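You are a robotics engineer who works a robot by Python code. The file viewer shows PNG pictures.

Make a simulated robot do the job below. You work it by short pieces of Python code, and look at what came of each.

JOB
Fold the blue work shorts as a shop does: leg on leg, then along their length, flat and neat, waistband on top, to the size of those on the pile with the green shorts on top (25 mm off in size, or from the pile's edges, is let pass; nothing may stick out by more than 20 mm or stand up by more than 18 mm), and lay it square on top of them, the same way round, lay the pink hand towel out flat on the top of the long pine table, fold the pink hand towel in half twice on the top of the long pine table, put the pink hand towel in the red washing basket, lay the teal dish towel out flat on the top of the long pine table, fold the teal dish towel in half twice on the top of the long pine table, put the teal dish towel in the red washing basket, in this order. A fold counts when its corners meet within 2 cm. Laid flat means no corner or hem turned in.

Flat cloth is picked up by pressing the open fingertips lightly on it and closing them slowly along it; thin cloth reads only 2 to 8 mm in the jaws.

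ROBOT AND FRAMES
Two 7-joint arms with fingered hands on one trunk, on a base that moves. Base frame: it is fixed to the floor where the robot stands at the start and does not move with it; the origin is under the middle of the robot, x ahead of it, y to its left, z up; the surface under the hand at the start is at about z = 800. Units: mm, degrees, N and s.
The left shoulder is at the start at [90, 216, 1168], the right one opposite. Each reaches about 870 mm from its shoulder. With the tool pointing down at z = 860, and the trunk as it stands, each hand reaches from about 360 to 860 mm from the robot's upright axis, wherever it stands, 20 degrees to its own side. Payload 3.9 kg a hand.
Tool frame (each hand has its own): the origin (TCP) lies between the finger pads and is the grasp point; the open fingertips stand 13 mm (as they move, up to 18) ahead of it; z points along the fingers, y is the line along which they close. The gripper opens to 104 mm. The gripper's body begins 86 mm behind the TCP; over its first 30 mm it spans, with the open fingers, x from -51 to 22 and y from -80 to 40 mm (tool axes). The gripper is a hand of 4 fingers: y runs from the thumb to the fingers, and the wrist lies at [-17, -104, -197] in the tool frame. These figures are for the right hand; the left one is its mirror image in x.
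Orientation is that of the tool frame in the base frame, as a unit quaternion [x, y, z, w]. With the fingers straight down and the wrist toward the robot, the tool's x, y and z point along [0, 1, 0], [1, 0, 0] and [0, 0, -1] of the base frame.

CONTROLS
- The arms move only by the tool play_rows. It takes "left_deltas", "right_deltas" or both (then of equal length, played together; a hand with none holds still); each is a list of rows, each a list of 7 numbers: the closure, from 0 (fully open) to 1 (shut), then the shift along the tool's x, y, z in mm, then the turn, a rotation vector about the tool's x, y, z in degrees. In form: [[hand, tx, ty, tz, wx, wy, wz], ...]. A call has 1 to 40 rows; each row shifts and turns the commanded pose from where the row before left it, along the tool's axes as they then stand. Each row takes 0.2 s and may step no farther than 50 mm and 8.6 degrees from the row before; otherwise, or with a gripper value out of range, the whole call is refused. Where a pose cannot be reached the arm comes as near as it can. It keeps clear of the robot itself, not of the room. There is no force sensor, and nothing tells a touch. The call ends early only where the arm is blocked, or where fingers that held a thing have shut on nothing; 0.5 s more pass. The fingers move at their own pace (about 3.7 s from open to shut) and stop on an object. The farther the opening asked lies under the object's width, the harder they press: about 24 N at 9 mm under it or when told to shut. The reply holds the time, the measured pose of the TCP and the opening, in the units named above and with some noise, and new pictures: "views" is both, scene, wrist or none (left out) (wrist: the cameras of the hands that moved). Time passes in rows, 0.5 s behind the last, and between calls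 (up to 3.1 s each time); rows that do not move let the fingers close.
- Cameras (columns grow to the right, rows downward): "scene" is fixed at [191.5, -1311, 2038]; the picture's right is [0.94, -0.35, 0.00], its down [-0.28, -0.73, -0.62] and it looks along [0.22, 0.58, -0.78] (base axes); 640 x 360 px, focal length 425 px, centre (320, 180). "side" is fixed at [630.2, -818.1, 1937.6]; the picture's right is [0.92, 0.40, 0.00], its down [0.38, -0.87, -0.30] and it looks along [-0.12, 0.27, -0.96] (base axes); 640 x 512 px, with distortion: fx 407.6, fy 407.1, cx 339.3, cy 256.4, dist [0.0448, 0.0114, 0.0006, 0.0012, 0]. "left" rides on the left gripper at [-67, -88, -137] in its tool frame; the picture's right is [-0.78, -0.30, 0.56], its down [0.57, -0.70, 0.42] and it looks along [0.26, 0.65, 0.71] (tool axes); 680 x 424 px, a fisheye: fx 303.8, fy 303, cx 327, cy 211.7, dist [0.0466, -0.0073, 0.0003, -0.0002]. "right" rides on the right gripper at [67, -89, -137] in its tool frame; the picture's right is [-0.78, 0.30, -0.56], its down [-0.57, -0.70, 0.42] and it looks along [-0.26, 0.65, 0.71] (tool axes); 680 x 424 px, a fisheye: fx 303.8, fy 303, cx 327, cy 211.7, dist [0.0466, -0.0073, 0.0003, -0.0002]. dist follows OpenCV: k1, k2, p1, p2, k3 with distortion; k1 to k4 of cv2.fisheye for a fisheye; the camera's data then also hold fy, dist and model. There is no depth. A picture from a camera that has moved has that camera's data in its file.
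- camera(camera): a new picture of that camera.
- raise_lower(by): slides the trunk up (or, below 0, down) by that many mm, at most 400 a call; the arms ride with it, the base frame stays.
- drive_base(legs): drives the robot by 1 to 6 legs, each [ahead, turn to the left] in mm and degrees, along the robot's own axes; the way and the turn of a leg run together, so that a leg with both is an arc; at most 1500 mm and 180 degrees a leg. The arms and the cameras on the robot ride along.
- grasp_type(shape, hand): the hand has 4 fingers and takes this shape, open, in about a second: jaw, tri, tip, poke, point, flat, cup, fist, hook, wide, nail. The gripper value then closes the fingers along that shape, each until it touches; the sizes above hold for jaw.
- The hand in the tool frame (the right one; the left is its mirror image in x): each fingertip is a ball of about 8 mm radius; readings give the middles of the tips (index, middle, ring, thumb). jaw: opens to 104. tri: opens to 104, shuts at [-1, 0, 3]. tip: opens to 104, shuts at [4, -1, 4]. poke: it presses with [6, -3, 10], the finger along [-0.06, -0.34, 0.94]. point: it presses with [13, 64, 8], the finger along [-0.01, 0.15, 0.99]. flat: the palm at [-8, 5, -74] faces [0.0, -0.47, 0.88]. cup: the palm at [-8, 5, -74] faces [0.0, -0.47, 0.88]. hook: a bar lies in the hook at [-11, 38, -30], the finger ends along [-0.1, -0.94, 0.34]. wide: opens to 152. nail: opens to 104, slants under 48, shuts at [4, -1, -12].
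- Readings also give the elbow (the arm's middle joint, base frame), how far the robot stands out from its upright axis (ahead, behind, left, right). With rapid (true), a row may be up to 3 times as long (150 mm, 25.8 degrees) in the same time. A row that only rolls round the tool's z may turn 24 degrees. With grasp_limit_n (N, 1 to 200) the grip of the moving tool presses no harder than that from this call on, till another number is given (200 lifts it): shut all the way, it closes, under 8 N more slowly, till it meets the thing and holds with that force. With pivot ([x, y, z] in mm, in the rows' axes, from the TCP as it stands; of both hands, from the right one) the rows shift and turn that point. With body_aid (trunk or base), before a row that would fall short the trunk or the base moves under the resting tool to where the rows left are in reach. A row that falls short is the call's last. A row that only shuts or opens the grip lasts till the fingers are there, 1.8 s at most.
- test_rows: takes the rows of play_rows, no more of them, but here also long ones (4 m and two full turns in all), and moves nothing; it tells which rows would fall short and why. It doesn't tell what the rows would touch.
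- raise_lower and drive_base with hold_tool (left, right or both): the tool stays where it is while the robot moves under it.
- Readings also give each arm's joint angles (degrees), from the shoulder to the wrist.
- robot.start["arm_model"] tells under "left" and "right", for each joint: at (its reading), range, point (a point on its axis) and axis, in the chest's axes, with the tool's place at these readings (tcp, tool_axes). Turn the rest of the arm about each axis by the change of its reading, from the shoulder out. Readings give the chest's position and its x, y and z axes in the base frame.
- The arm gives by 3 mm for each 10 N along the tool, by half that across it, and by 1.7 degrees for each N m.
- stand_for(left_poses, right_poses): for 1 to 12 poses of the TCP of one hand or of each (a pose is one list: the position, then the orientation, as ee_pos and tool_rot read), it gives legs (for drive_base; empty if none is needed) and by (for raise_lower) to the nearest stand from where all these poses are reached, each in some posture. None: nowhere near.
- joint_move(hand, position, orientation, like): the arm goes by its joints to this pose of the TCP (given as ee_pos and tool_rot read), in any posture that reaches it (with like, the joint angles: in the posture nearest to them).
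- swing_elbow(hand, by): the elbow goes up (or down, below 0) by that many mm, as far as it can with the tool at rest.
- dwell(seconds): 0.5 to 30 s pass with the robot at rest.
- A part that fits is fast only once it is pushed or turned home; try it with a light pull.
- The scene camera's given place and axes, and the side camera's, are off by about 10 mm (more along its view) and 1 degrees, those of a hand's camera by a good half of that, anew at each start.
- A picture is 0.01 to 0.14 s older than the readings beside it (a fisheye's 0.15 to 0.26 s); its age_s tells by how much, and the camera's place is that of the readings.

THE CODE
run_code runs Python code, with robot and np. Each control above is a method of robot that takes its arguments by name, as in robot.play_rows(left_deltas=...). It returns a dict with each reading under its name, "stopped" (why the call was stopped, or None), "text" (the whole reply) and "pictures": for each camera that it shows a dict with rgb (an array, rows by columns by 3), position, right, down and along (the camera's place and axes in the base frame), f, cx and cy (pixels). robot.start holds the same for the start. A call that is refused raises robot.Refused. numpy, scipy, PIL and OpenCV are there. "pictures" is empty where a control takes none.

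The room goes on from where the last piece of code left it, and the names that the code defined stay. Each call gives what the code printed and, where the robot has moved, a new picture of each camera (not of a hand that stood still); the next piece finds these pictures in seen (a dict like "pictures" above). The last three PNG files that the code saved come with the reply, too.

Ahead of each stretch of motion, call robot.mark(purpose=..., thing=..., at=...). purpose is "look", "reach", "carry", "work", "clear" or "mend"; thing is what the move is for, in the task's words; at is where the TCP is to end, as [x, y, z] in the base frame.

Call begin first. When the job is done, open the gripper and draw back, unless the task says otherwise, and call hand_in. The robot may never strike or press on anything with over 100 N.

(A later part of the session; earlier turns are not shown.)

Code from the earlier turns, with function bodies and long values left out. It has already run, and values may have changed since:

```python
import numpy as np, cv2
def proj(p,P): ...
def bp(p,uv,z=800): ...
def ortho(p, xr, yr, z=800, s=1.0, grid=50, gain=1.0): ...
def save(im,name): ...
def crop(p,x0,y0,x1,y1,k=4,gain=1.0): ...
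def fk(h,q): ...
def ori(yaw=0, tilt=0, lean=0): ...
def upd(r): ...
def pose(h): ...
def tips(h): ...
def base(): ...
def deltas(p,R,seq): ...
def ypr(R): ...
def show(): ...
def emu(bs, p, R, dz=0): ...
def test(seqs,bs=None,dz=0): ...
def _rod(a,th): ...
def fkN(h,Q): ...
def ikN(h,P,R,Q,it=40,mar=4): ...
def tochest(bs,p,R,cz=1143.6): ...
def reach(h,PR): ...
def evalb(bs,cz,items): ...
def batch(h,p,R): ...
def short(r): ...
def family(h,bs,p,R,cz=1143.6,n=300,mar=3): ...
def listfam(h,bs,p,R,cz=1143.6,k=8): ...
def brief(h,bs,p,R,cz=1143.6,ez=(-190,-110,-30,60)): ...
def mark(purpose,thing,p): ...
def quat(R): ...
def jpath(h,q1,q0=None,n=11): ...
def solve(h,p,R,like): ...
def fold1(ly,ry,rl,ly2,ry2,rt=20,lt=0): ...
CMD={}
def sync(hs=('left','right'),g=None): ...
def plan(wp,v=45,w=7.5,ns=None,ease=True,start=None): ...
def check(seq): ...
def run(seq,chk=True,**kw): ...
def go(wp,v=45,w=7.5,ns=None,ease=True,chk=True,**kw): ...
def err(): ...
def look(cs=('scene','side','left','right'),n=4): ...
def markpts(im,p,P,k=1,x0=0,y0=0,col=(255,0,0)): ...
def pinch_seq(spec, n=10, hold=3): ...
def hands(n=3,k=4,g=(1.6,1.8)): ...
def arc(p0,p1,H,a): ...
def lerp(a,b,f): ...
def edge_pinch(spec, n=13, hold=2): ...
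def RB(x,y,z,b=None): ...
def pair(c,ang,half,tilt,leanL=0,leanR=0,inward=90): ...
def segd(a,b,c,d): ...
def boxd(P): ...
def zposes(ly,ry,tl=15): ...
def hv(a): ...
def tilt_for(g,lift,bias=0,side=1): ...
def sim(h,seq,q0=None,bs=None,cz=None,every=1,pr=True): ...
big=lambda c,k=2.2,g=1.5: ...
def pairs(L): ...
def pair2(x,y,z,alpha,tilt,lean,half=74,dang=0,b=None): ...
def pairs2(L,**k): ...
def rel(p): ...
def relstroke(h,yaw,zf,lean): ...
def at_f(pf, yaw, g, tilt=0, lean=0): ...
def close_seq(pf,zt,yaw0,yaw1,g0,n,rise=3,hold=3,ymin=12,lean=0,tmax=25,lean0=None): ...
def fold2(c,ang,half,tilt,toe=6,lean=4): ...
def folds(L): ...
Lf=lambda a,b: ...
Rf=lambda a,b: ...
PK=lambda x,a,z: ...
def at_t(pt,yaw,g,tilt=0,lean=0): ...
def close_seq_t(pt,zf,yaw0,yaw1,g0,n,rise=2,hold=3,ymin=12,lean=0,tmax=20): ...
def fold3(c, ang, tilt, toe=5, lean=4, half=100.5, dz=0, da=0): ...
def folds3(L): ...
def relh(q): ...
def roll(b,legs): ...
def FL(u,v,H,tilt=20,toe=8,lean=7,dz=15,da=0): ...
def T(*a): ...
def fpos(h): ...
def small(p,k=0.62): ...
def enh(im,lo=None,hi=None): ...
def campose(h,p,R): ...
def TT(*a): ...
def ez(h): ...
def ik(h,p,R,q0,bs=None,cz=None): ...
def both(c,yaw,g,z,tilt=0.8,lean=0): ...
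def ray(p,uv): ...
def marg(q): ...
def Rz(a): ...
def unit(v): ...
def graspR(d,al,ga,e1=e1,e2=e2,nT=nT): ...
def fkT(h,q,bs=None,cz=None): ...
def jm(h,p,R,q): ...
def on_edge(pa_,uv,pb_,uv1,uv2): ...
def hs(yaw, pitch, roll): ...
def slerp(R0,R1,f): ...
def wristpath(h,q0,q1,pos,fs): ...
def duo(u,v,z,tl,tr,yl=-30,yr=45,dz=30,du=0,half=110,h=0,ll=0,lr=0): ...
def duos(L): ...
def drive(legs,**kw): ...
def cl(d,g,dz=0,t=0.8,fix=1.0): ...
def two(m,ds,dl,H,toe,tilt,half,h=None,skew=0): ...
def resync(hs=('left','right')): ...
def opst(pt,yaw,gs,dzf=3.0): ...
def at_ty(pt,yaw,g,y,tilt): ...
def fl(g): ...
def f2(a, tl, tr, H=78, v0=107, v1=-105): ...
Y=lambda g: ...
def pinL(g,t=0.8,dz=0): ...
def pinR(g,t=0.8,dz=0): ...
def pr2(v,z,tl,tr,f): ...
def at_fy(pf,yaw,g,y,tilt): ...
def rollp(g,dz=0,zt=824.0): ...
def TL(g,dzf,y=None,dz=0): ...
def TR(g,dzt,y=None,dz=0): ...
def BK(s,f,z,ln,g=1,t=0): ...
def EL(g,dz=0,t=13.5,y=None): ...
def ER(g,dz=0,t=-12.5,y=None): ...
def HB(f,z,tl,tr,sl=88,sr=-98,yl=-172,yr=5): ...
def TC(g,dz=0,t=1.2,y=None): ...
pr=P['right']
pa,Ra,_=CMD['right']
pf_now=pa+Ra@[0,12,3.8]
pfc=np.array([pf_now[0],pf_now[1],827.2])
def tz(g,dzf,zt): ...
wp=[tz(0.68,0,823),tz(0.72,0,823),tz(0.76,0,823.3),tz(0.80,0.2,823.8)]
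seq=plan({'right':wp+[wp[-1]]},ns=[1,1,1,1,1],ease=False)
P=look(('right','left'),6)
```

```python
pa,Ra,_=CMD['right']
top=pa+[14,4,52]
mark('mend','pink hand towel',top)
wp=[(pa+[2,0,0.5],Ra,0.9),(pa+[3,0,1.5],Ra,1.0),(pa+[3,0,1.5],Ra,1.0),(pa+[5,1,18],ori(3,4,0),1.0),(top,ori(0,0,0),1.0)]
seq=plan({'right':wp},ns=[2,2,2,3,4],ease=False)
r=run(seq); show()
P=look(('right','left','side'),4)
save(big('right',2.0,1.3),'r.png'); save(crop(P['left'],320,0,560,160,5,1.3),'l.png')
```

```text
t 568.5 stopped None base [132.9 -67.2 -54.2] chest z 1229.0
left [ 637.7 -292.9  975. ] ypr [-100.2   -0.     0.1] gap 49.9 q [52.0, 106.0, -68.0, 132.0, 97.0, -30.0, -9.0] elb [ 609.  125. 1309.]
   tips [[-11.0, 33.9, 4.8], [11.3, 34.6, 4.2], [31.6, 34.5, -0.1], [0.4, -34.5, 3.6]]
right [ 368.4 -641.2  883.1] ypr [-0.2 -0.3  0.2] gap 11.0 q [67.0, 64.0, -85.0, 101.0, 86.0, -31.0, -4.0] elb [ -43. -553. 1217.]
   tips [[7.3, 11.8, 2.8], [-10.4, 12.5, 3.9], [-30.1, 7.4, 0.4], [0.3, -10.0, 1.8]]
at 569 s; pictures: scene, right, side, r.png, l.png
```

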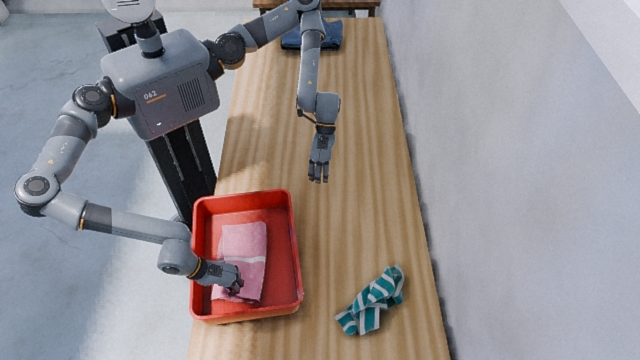

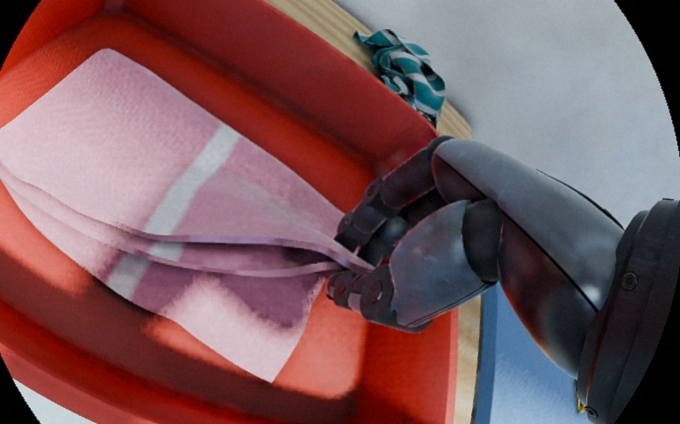

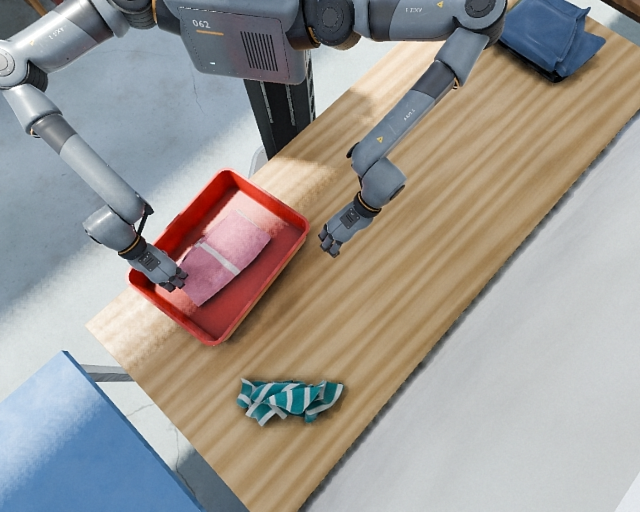

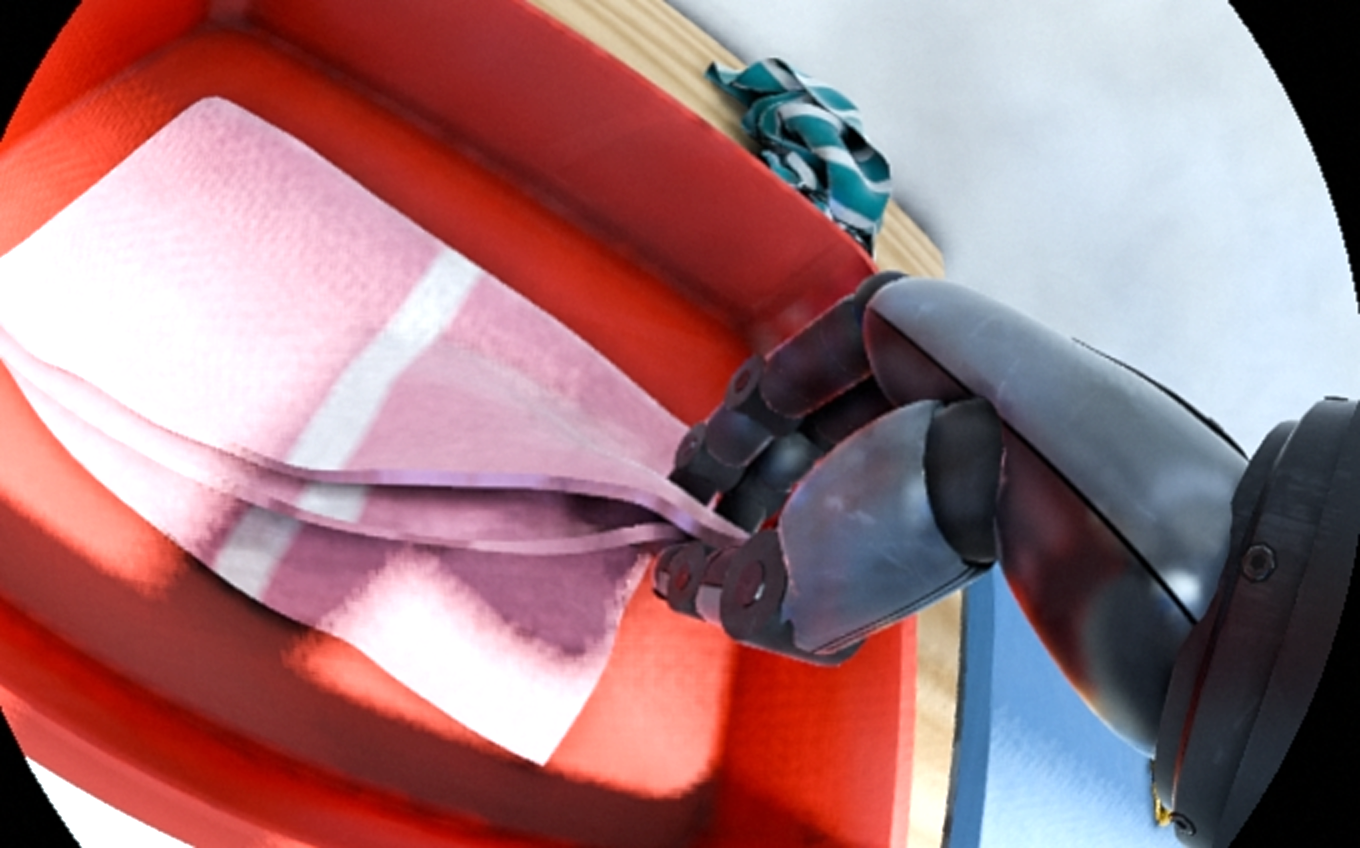

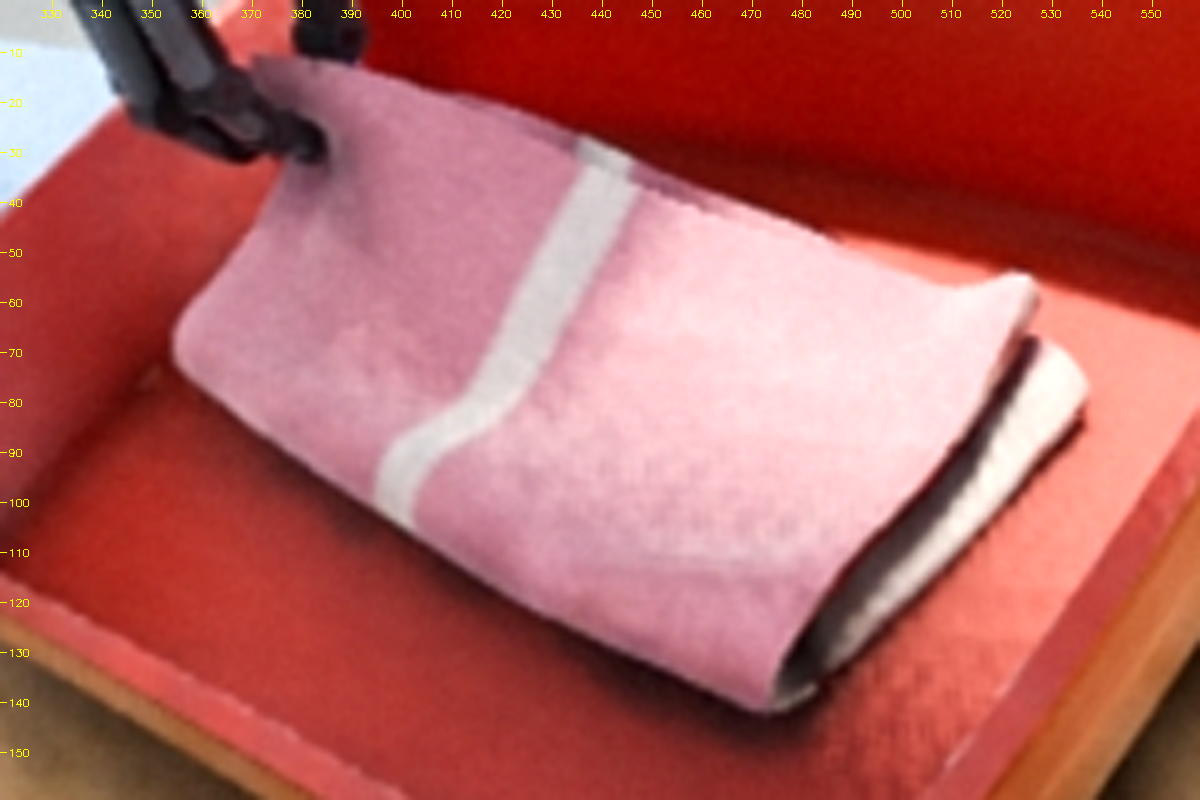

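```python
print('L2 corner before',bp(P['right'],(272,381.5),812).round(1))
pa,Ra,_=CMD['right']
tg=pa+[-18,7,2]
mark('mend','pink hand towel',tg)
seq=plan({'right':[(tg,ori(-3,0,0),1.0)]},ns=[4],ease=False)
r=run(seq); show()
Pp=P; P=look(('right','left','side'),4)
save(ortho(P['right'],(250,520),(-720,-380),z=812,s=3.0,grid=25,gain=1.2),'o.png'); save(crop(P['left'],320,0,560,160,5,1.3),'l.png')
save(ortho(Pp['right'],(250,520),(-720,-380),z=812,s=3.0,grid=25,gain=1.2),'o0.png')
```

```text
L2 corner before [[ 304.6 -651.7  812. ]]
t 569.8 stopped None base [132.9 -67.2 -54.2] chest z 1229.0
left [ 637.4 -292.9  975.2] ypr [-100.2   -0.     0.1] gap 49.9 q [52.0, 106.0, -68.0, 132.0, 97.0, -30.0, -9.0] elb [ 609.  125. 1309.]
   tips [[-11.0, 33.9, 4.8], [11.3, 34.6, 4.2], [31.6, 34.5, -0.1], [0.4, -34.5, 3.6]]
right [ 350.5 -633.8  885.5] ypr [-2.8 -0.3  0. ] gap 11.0 q [66.0, 68.0, -86.0, 106.0, 79.0, -29.0, 3.0] elb [ -63. -549. 1222.]
   tips [[7.3, 11.8, 2.8], [-11.4, 11.8, 2.4], [-30.1, 7.4, 0.4], [0.3, -10.0, 1.8]]
at 570 s; pictures: scene, right, side, o.png, l.png, o0.png
```

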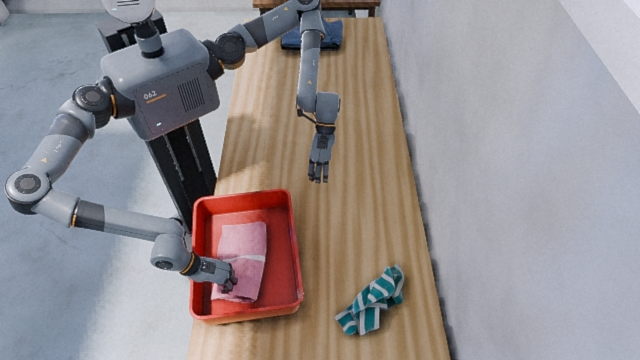

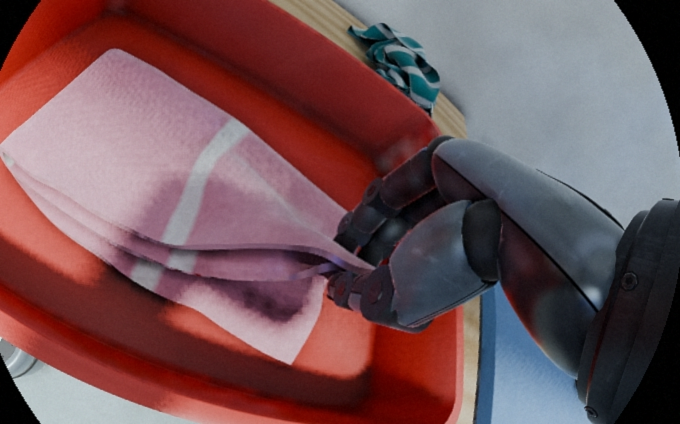

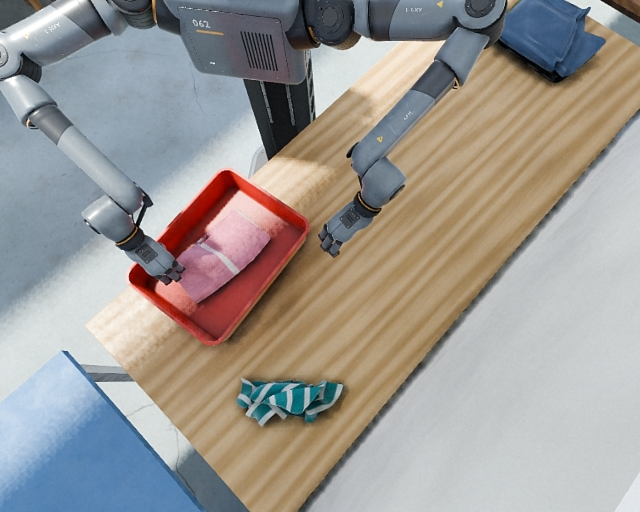

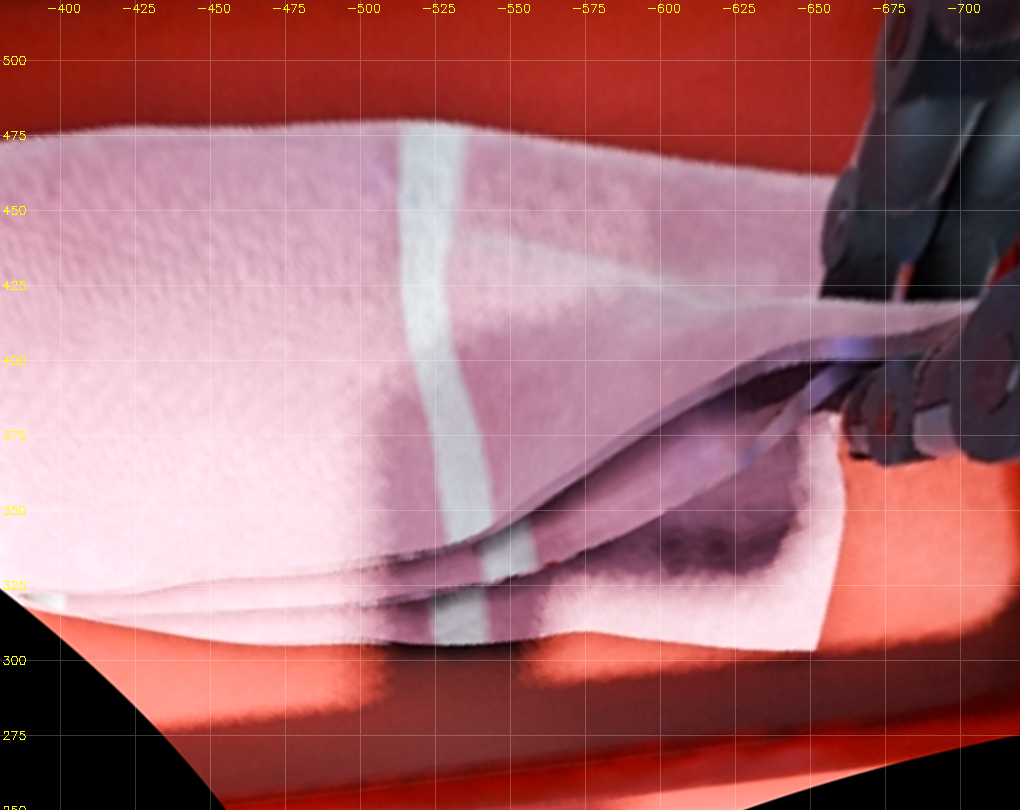

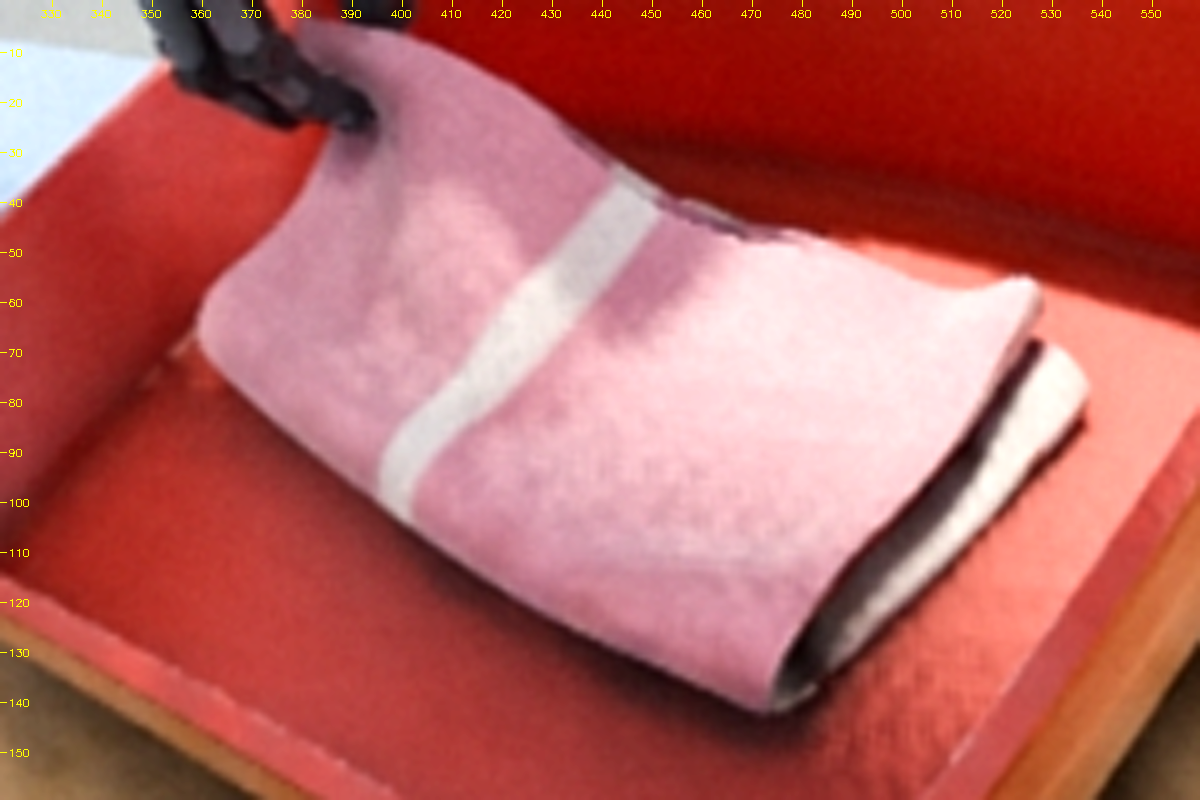

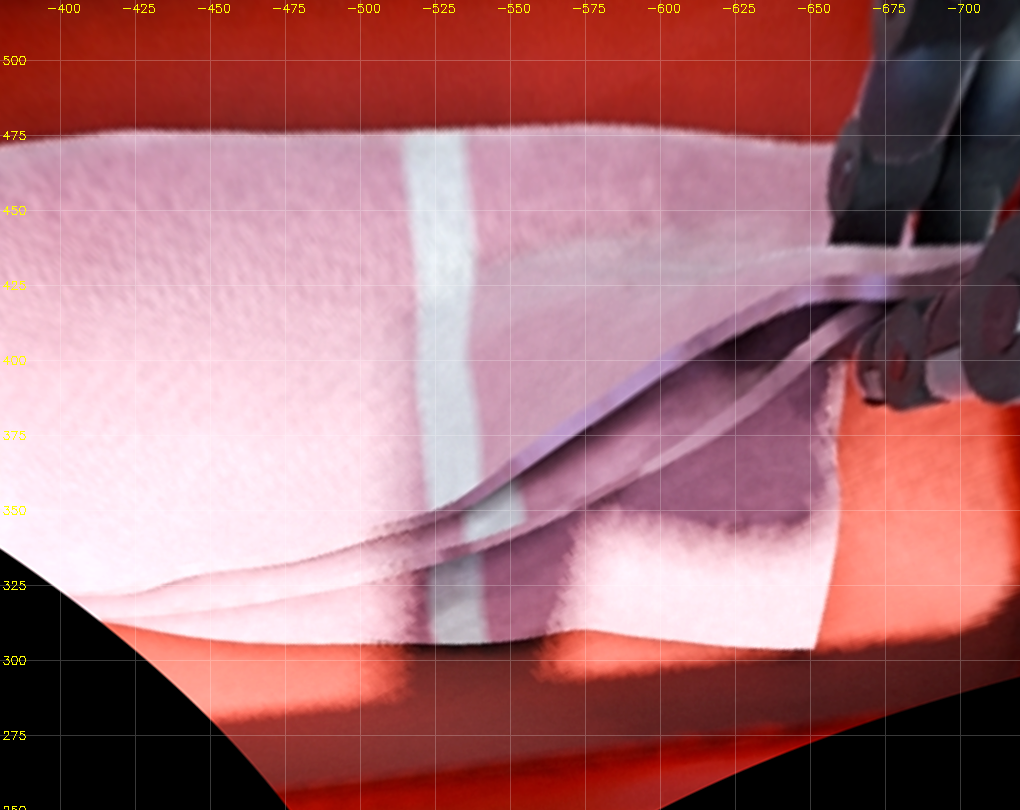

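```python
pa,Ra,_=CMD['right']
tg=np.array([326,-628,834.])
mark('mend','pink hand towel',tg)
wp=[(np.array([337,-629,872.]),ori(-4,-3,0),1.0),(np.array([327,-628,852.]),ori(-4,-6,0),1.0),(tg,ori(-4,-8,0),1.0)]
seq=plan({'right':wp},ns=[4,4,4],ease=False)
o=sim('right',seq['right'],every=4)
r=run(seq); show(); print(ez('right'))
Pp=P; P=look(('right','left','side'),4)
save(big('right',2.0,1.4),'r.png'); save(crop(P['left'],320,0,560,160,5,1.3),'l.png')
save(ortho(P['side'],(200,600),(-800,-280),z=820,s=2.0,grid=50,gain=1.0),'o.png')
```

```text
0 [ 349. -631.  881.] e 0.0 [65, 68, -86, 106, 77, -29, 5] el [ -63. -549. 1221.] wr [ 246. -642. 1079.] box 420.0
4 [ 334. -629.  868.] e 0.0 [65, 68, -87, 107, 76, -31, 7] el [ -65. -548. 1219.] wr [ 241. -639. 1071.] box 415.0
8 [ 327. -628.  847.] e 0.0 [64, 66, -89, 105, 75, -32, 7] el [ -58. -549. 1212.] wr [ 244. -639. 1054.] box 416.0
11 [ 326. -628.  834.] e 0.0 [64, 65, -89, 103, 75, -33, 7] el [ -51. -550. 1206.] wr [ 249. -639. 1043.] box 418.0
t 572.6 stopped None base [132.9 -67.2 -54.2] chest z 1230.5
left [ 637.7 -292.8  975.1] ypr [-100.2   -0.     0.1] gap 49.9 q [52.0, 106.0, -68.0, 132.0, 97.0, -30.0, -9.0] elb [ 610.  126. 1310.]
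   tips [[-11.0, 33.9, 4.8], [11.3, 34.6, 4.2], [31.6, 34.5, -0.1], [0.4, -34.5, 3.6]]
right [ 322.7 -630.1  836.6] ypr [-4.  -8.2 -0.1] gap 8.4 q [64.0, 65.0, -90.0, 103.0, 75.0, -33.0, 6.0] elb [ -54. -550. 1209.]
   tips [[8.1, 10.7, 3.5], [-10.6, 10.2, 4.0], [-29.7, 6.3, -0.2], [-0.8, -11.0, 2.0]]
2.599999999999909
at 573 s; pictures: scene, right, side, r.png, l.png, o.png
```

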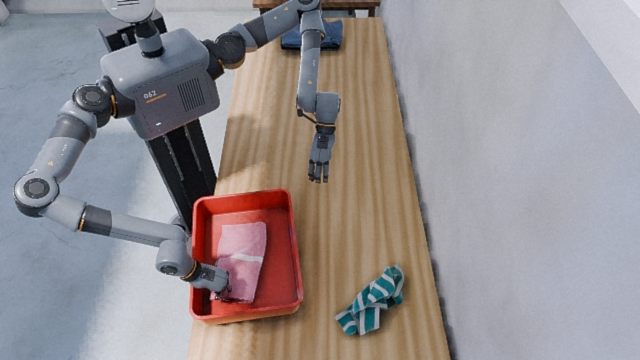

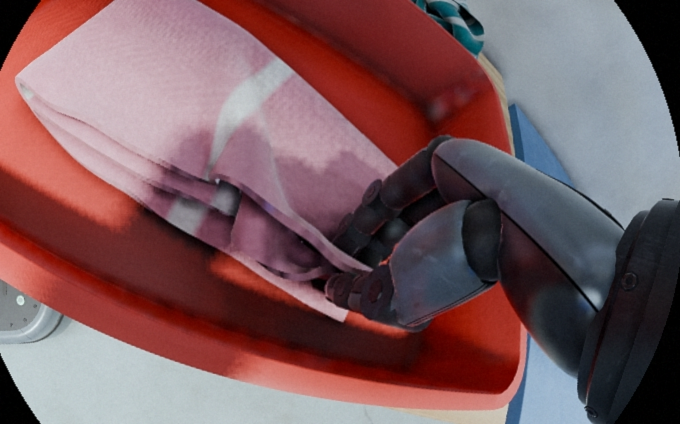

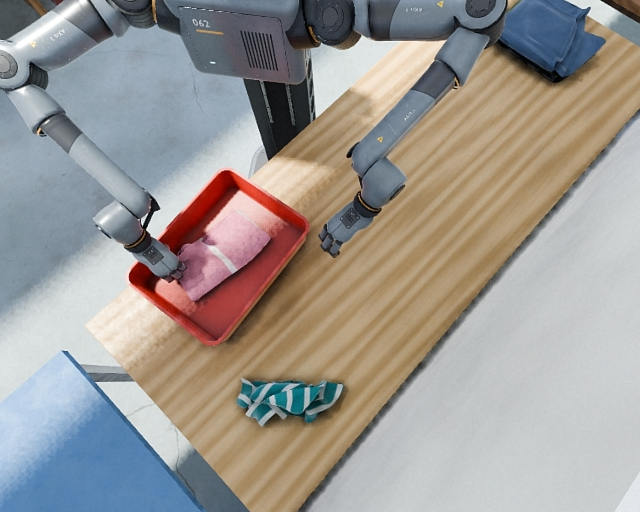

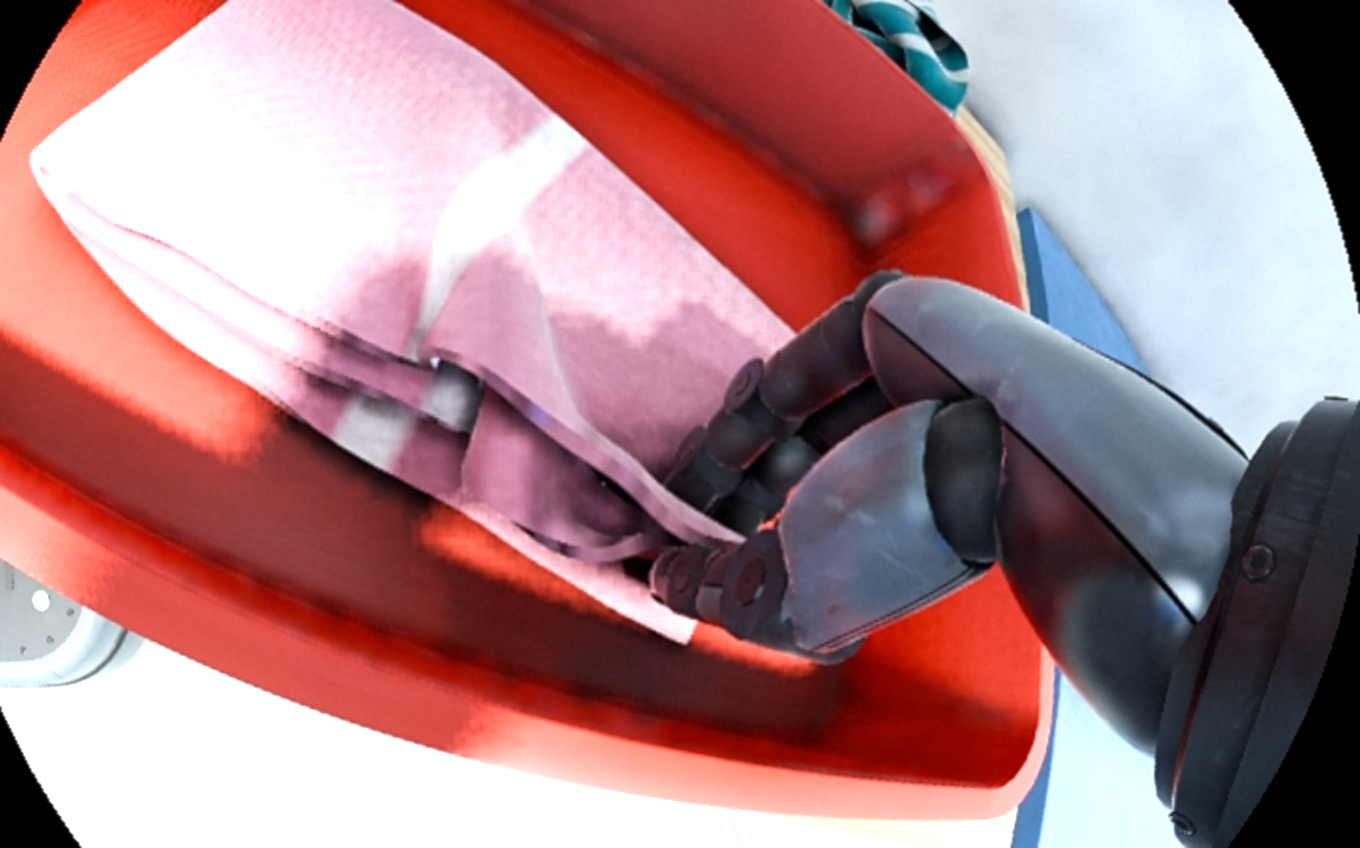

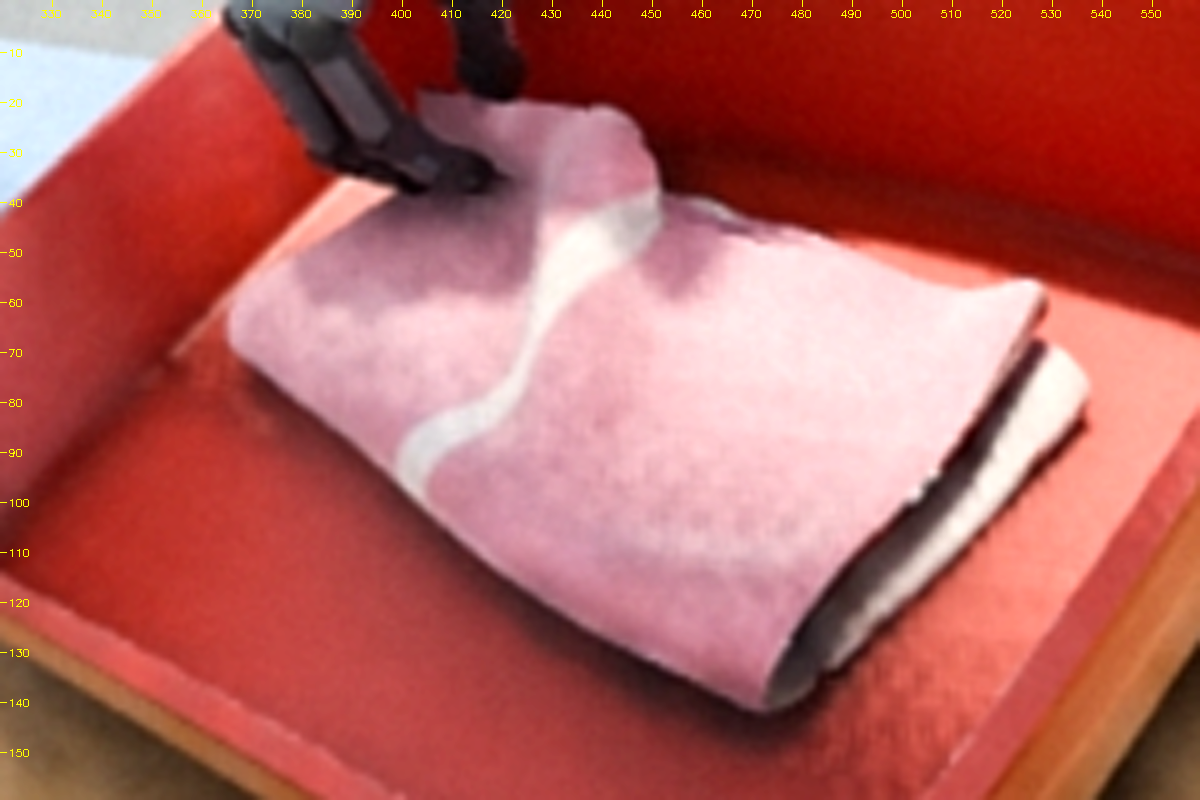

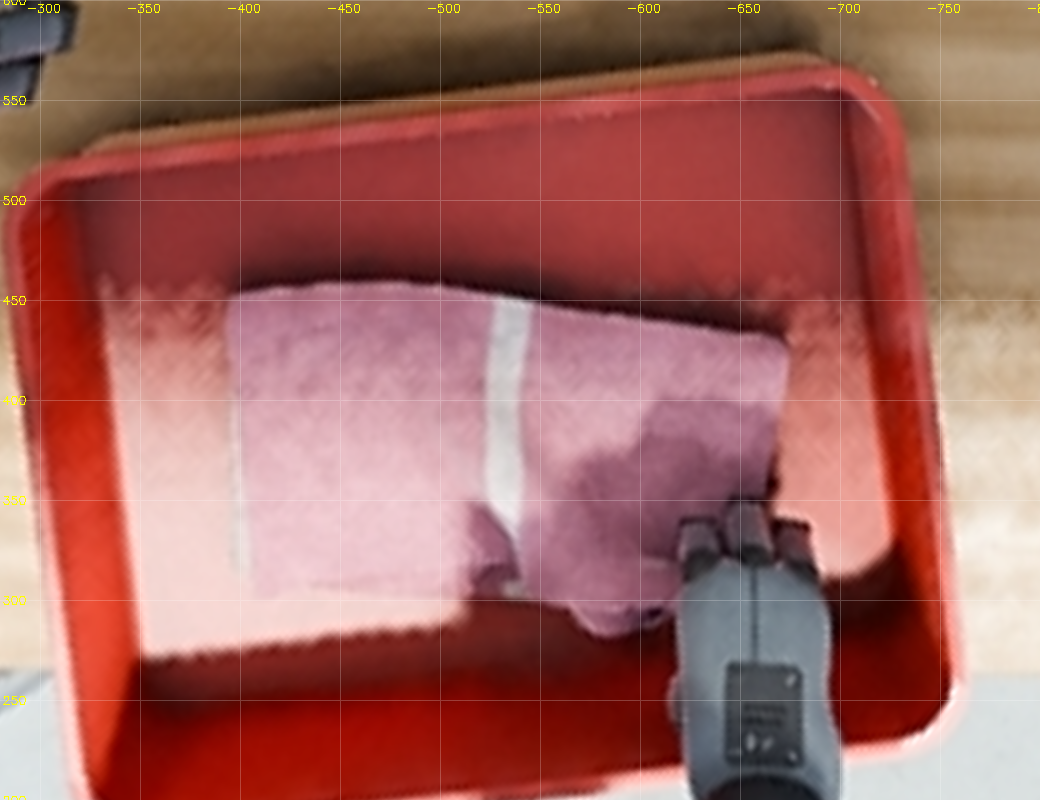

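```python
pa,Ra,_=CMD['right']
tg=pa+[30,-9,-1]
mark('mend','pink hand towel',tg)
wp=[(pa+[0,-4,1.5],Ra,1.0),(pa+[0,-5,-1],Ra,1.0),(tg,ori(5,-8,0),1.0)]
seq=plan({'right':wp},ns=[1,2,6],ease=False)
r=run(seq); show(); print(ez('right'))
Pp=P; P=look(('right','left','side'),4)
save(big('right',2.0,1.4),'r.png'); save(crop(P['left'],320,0,560,160,5,1.3),'l.png')
save(ortho(P['side'],(200,600),(-800,-280),z=820,s=2.0,grid=50,gain=1.0),'o.png')
```

```text
t 574.9 stopped None base [132.9 -67.2 -54.2] chest z 1230.5
left [ 637.8 -292.9  975. ] ypr [-100.2   -0.     0.1] gap 49.9 q [52.0, 106.0, -68.0, 132.0, 97.0, -30.0, -9.0] elb [ 610.  126. 1310.]
   tips [[-11.0, 33.9, 4.8], [11.3, 34.6, 4.2], [31.6, 34.5, -0.1], [0.4, -34.5, 3.6]]
right [ 352.7 -638.2  835.4] ypr [ 5.1 -8.2  0.1] gap 8.1 q [66.0, 58.0, -87.0, 94.0, 89.0, -36.0, -13.0] elb [ -19. -554. 1200.]
   tips [[8.1, 10.7, 3.5], [-10.4, 11.4, 3.7], [-29.7, 6.3, -0.2], [-0.8, -11.0, 2.0]]
2.3999999999998636
at 575 s; pictures: scene, right, side, r.png, l.png, o.png
```

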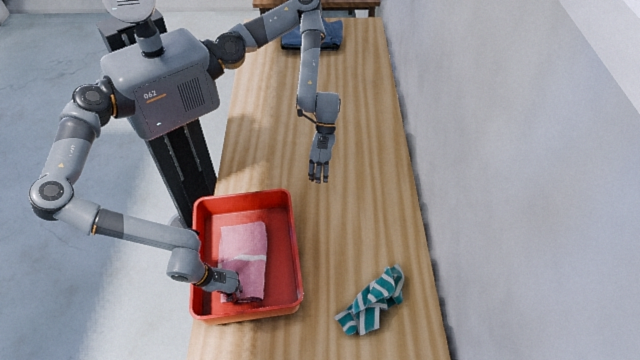

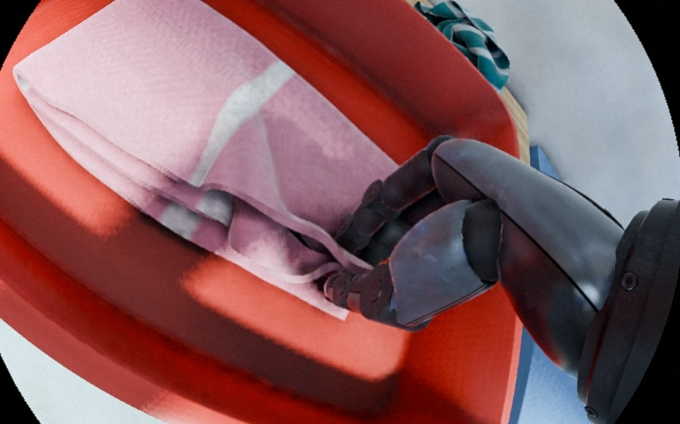

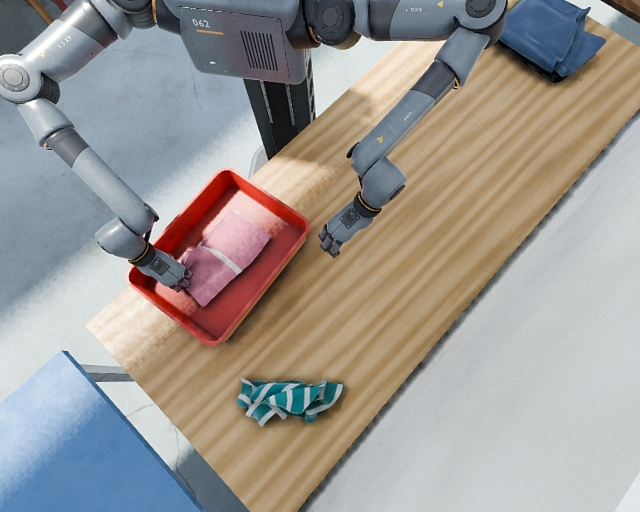

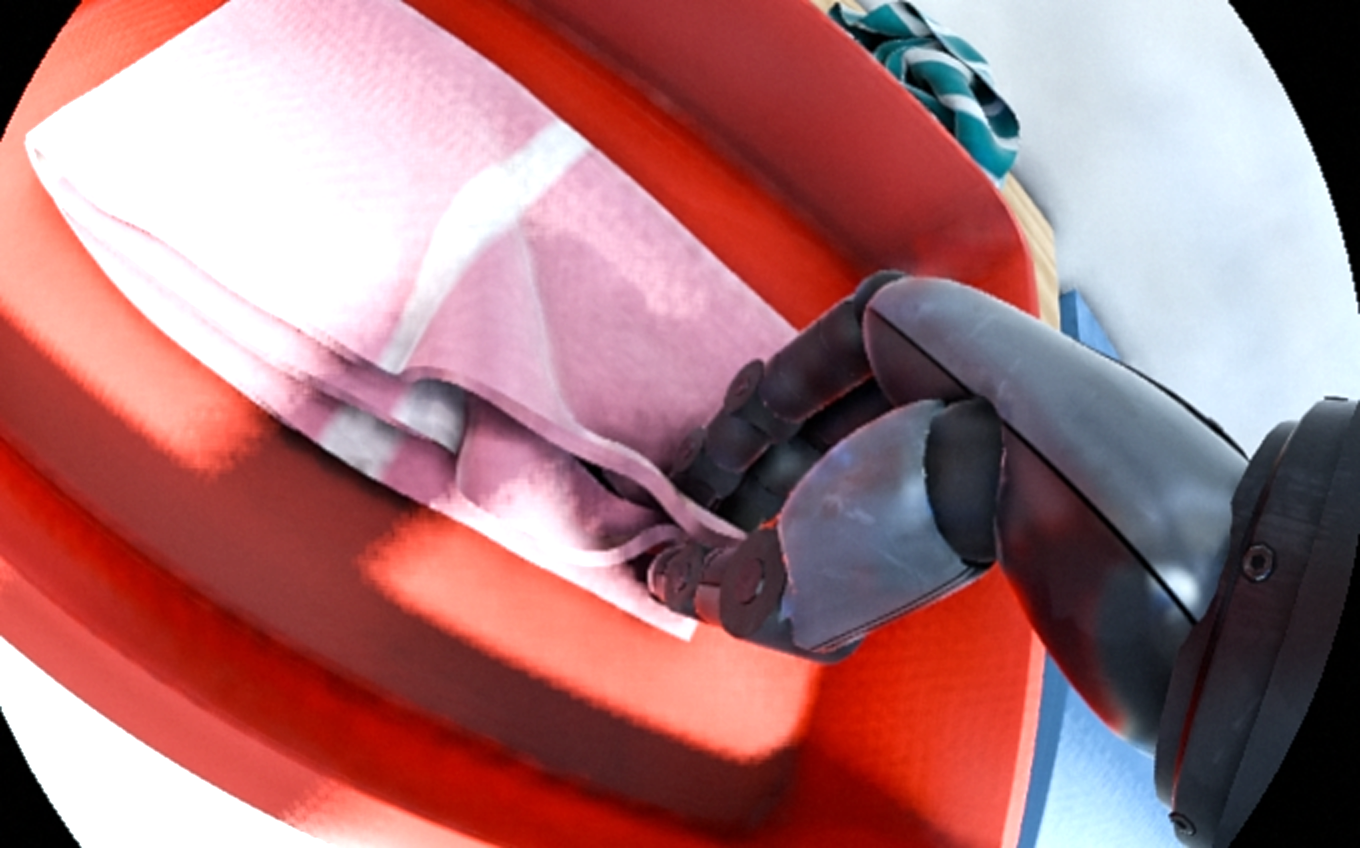

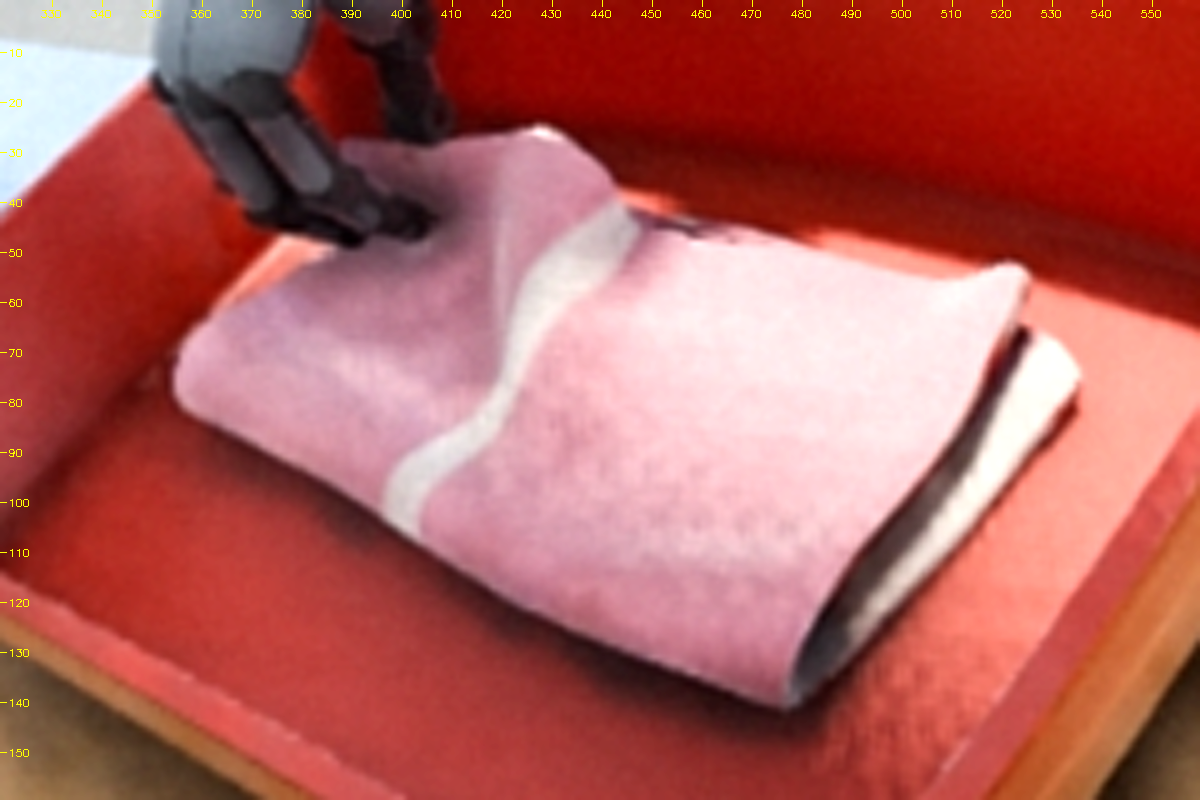

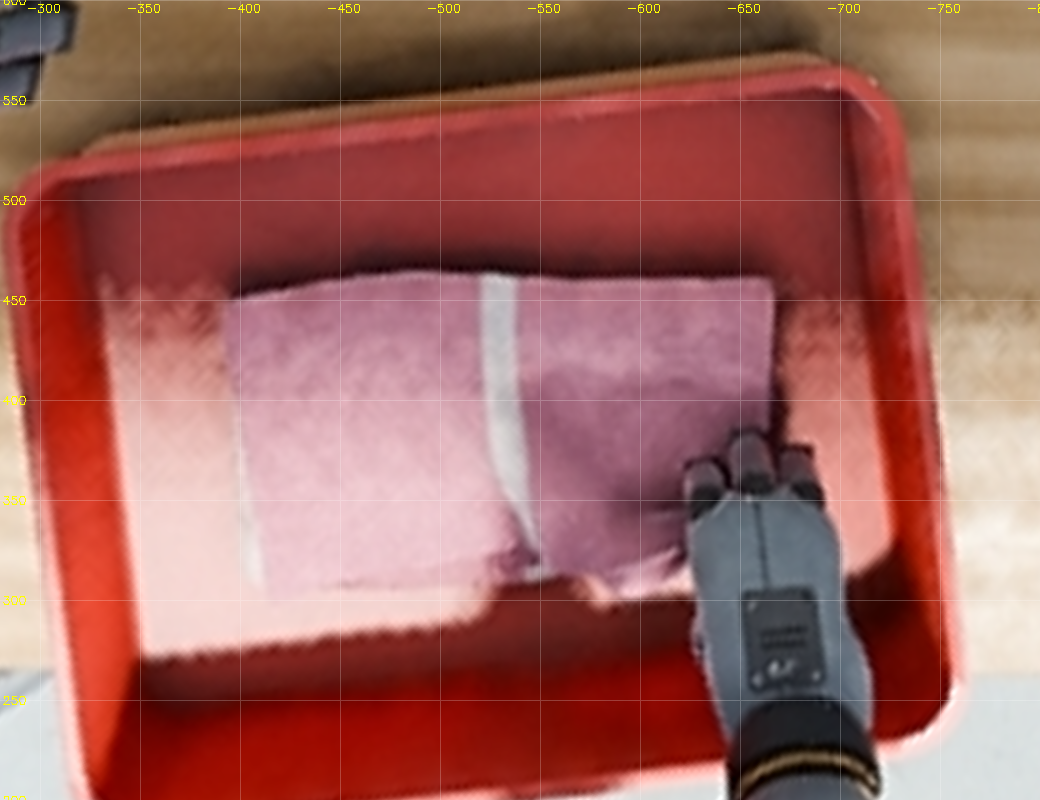

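```python
print('L2',bp(P['right'],(346,320),812).round(1))
P=look(('right','left','scene'),8)
save(crop(P['scene'],205,265,275,315,16,1.3),'s.png')
for z in (845,855,865): print(z,bp(P['left'],(387.5,27),z).round(1))
print(proj(P['left'],np.array([pose('right')[0]+pose('right')[1]@[8.1,10.7,3.5],pose('right')[0]+pose('right')[1]@[-10.4,11.4,3.7]])).round(1))
save(crop(P['left'],360,10,460,70,12,1.5),'l.png')
```

```text
L2 [[ 337.2 -664.3  812. ]]
845 [[ 345.2 -689.   845. ]]
855 [[ 354.4 -670.3  855. ]]
865 [[ 363.6 -651.6  865. ]]
[[404.2  43.6]
 [397.2  42.7]]
at 575 s; pictures: s.png, l.png
```

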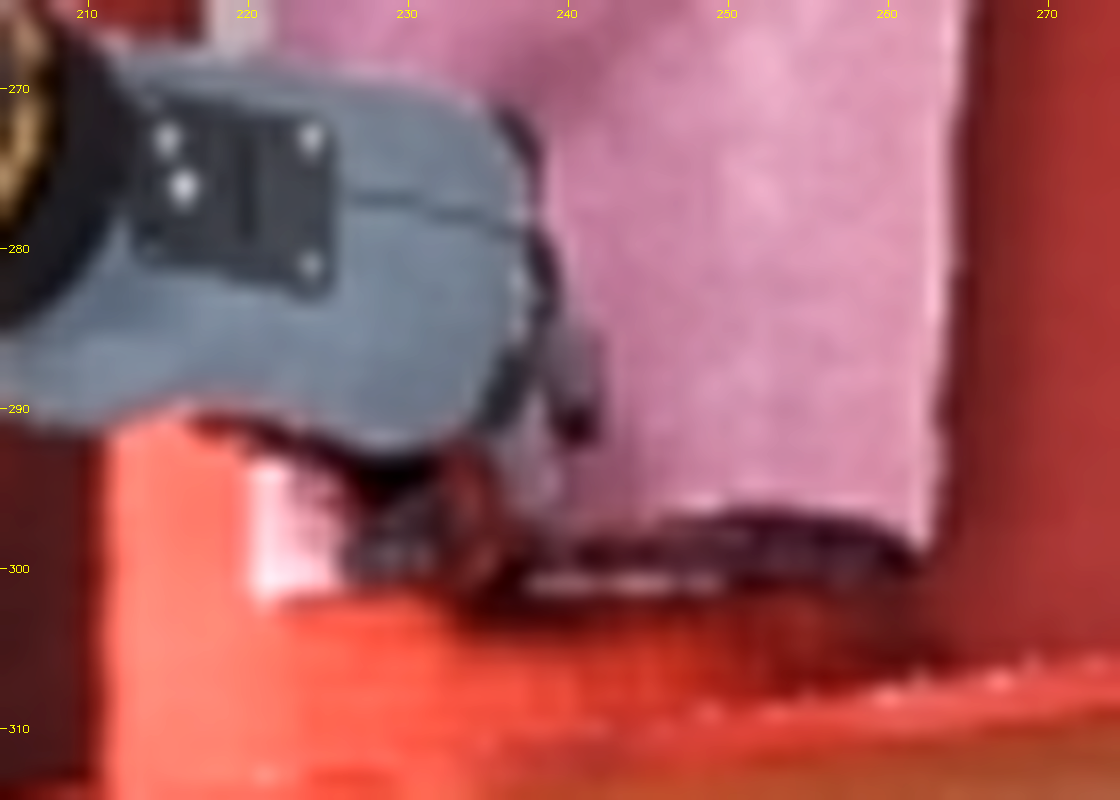

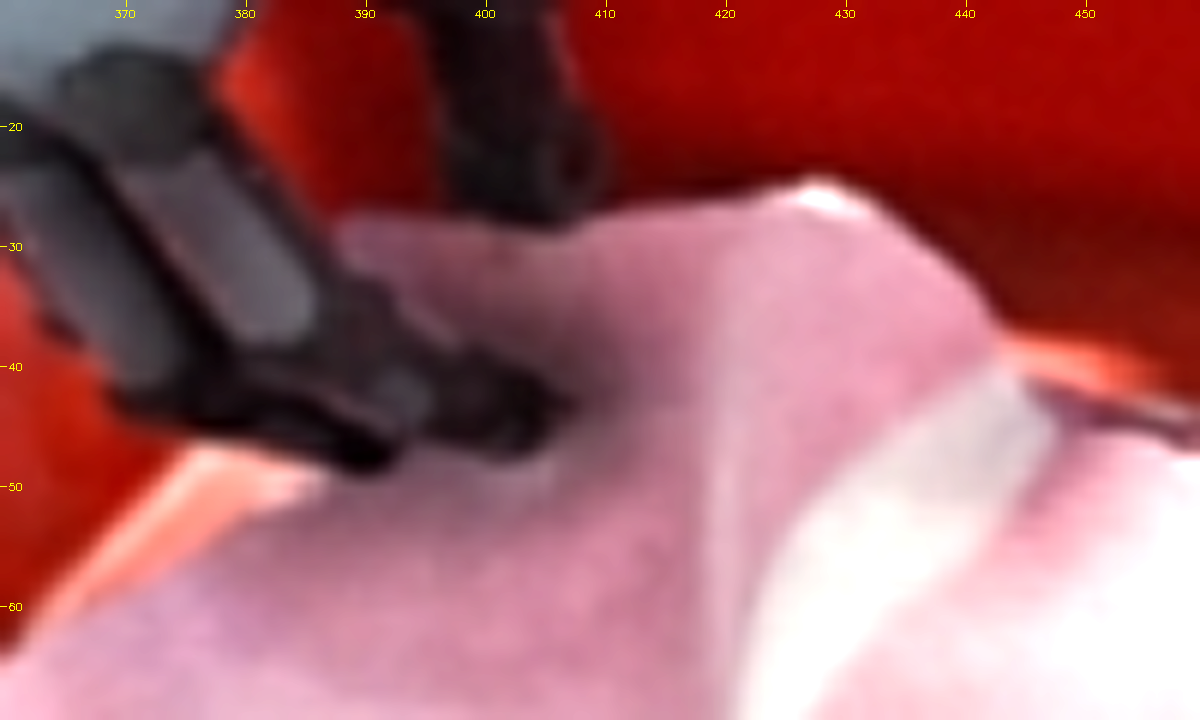

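```python
pa,Ra,_=CMD['right']
tg=pa+[7,-11,0]
pfc=tg+Ra@[0,11,3.8]; print(pfc)
mark('mend','pink hand towel',tg)
wp=[(pa+[1,-1,10],Ra,1.0),(pa+[7,-12,10],Ra,1.0),(tg,Ra,1.0),at_fy(pfc,5,0.8,Y(0.8),-12),at_fy(pfc,5,0.62,Y(0.62),-14)]
seq=plan({'right':wp},ns=[2,3,2,3,4],ease=False)
r=run(seq); show(); print(ez('right'))
Pp=P; P=look(('right','left','side'),4)
save(big('right',2.0,1.4),'r.png'); save(crop(P['left'],320,0,560,160,5,1.3),'l.png')
```

```text
[ 373.3 -647.1  827.7]
t 578.2 stopped None base [132.9 -67.2 -54.2] chest z 1228.9
left [ 637.3 -293.   975.2] ypr [-100.2   -0.     0.1] gap 49.9 q [52.0, 106.0, -68.0, 132.0, 97.0, -30.0, -9.0] elb [ 609.  125. 1309.]
   tips [[-11.0, 33.9, 4.8], [11.3, 34.6, 4.2], [31.6, 34.5, -0.1], [0.4, -34.5, 3.6]]
right [ 343.2 -650.8  841.2] ypr [  4.9 -14.2  -0.1] gap 40.3 q [70.0, 56.0, -89.0, 91.0, 90.0, -43.0, -13.0] elb [  -5. -557. 1209.]
   tips [[9.5, 32.0, 3.9], [-10.9, 27.2, 3.7], [-33.2, 27.6, 0.2], [0.3, -27.6, 2.9]]
2.941055614811262
at 578 s; pictures: scene, right, side, r.png, l.png
```

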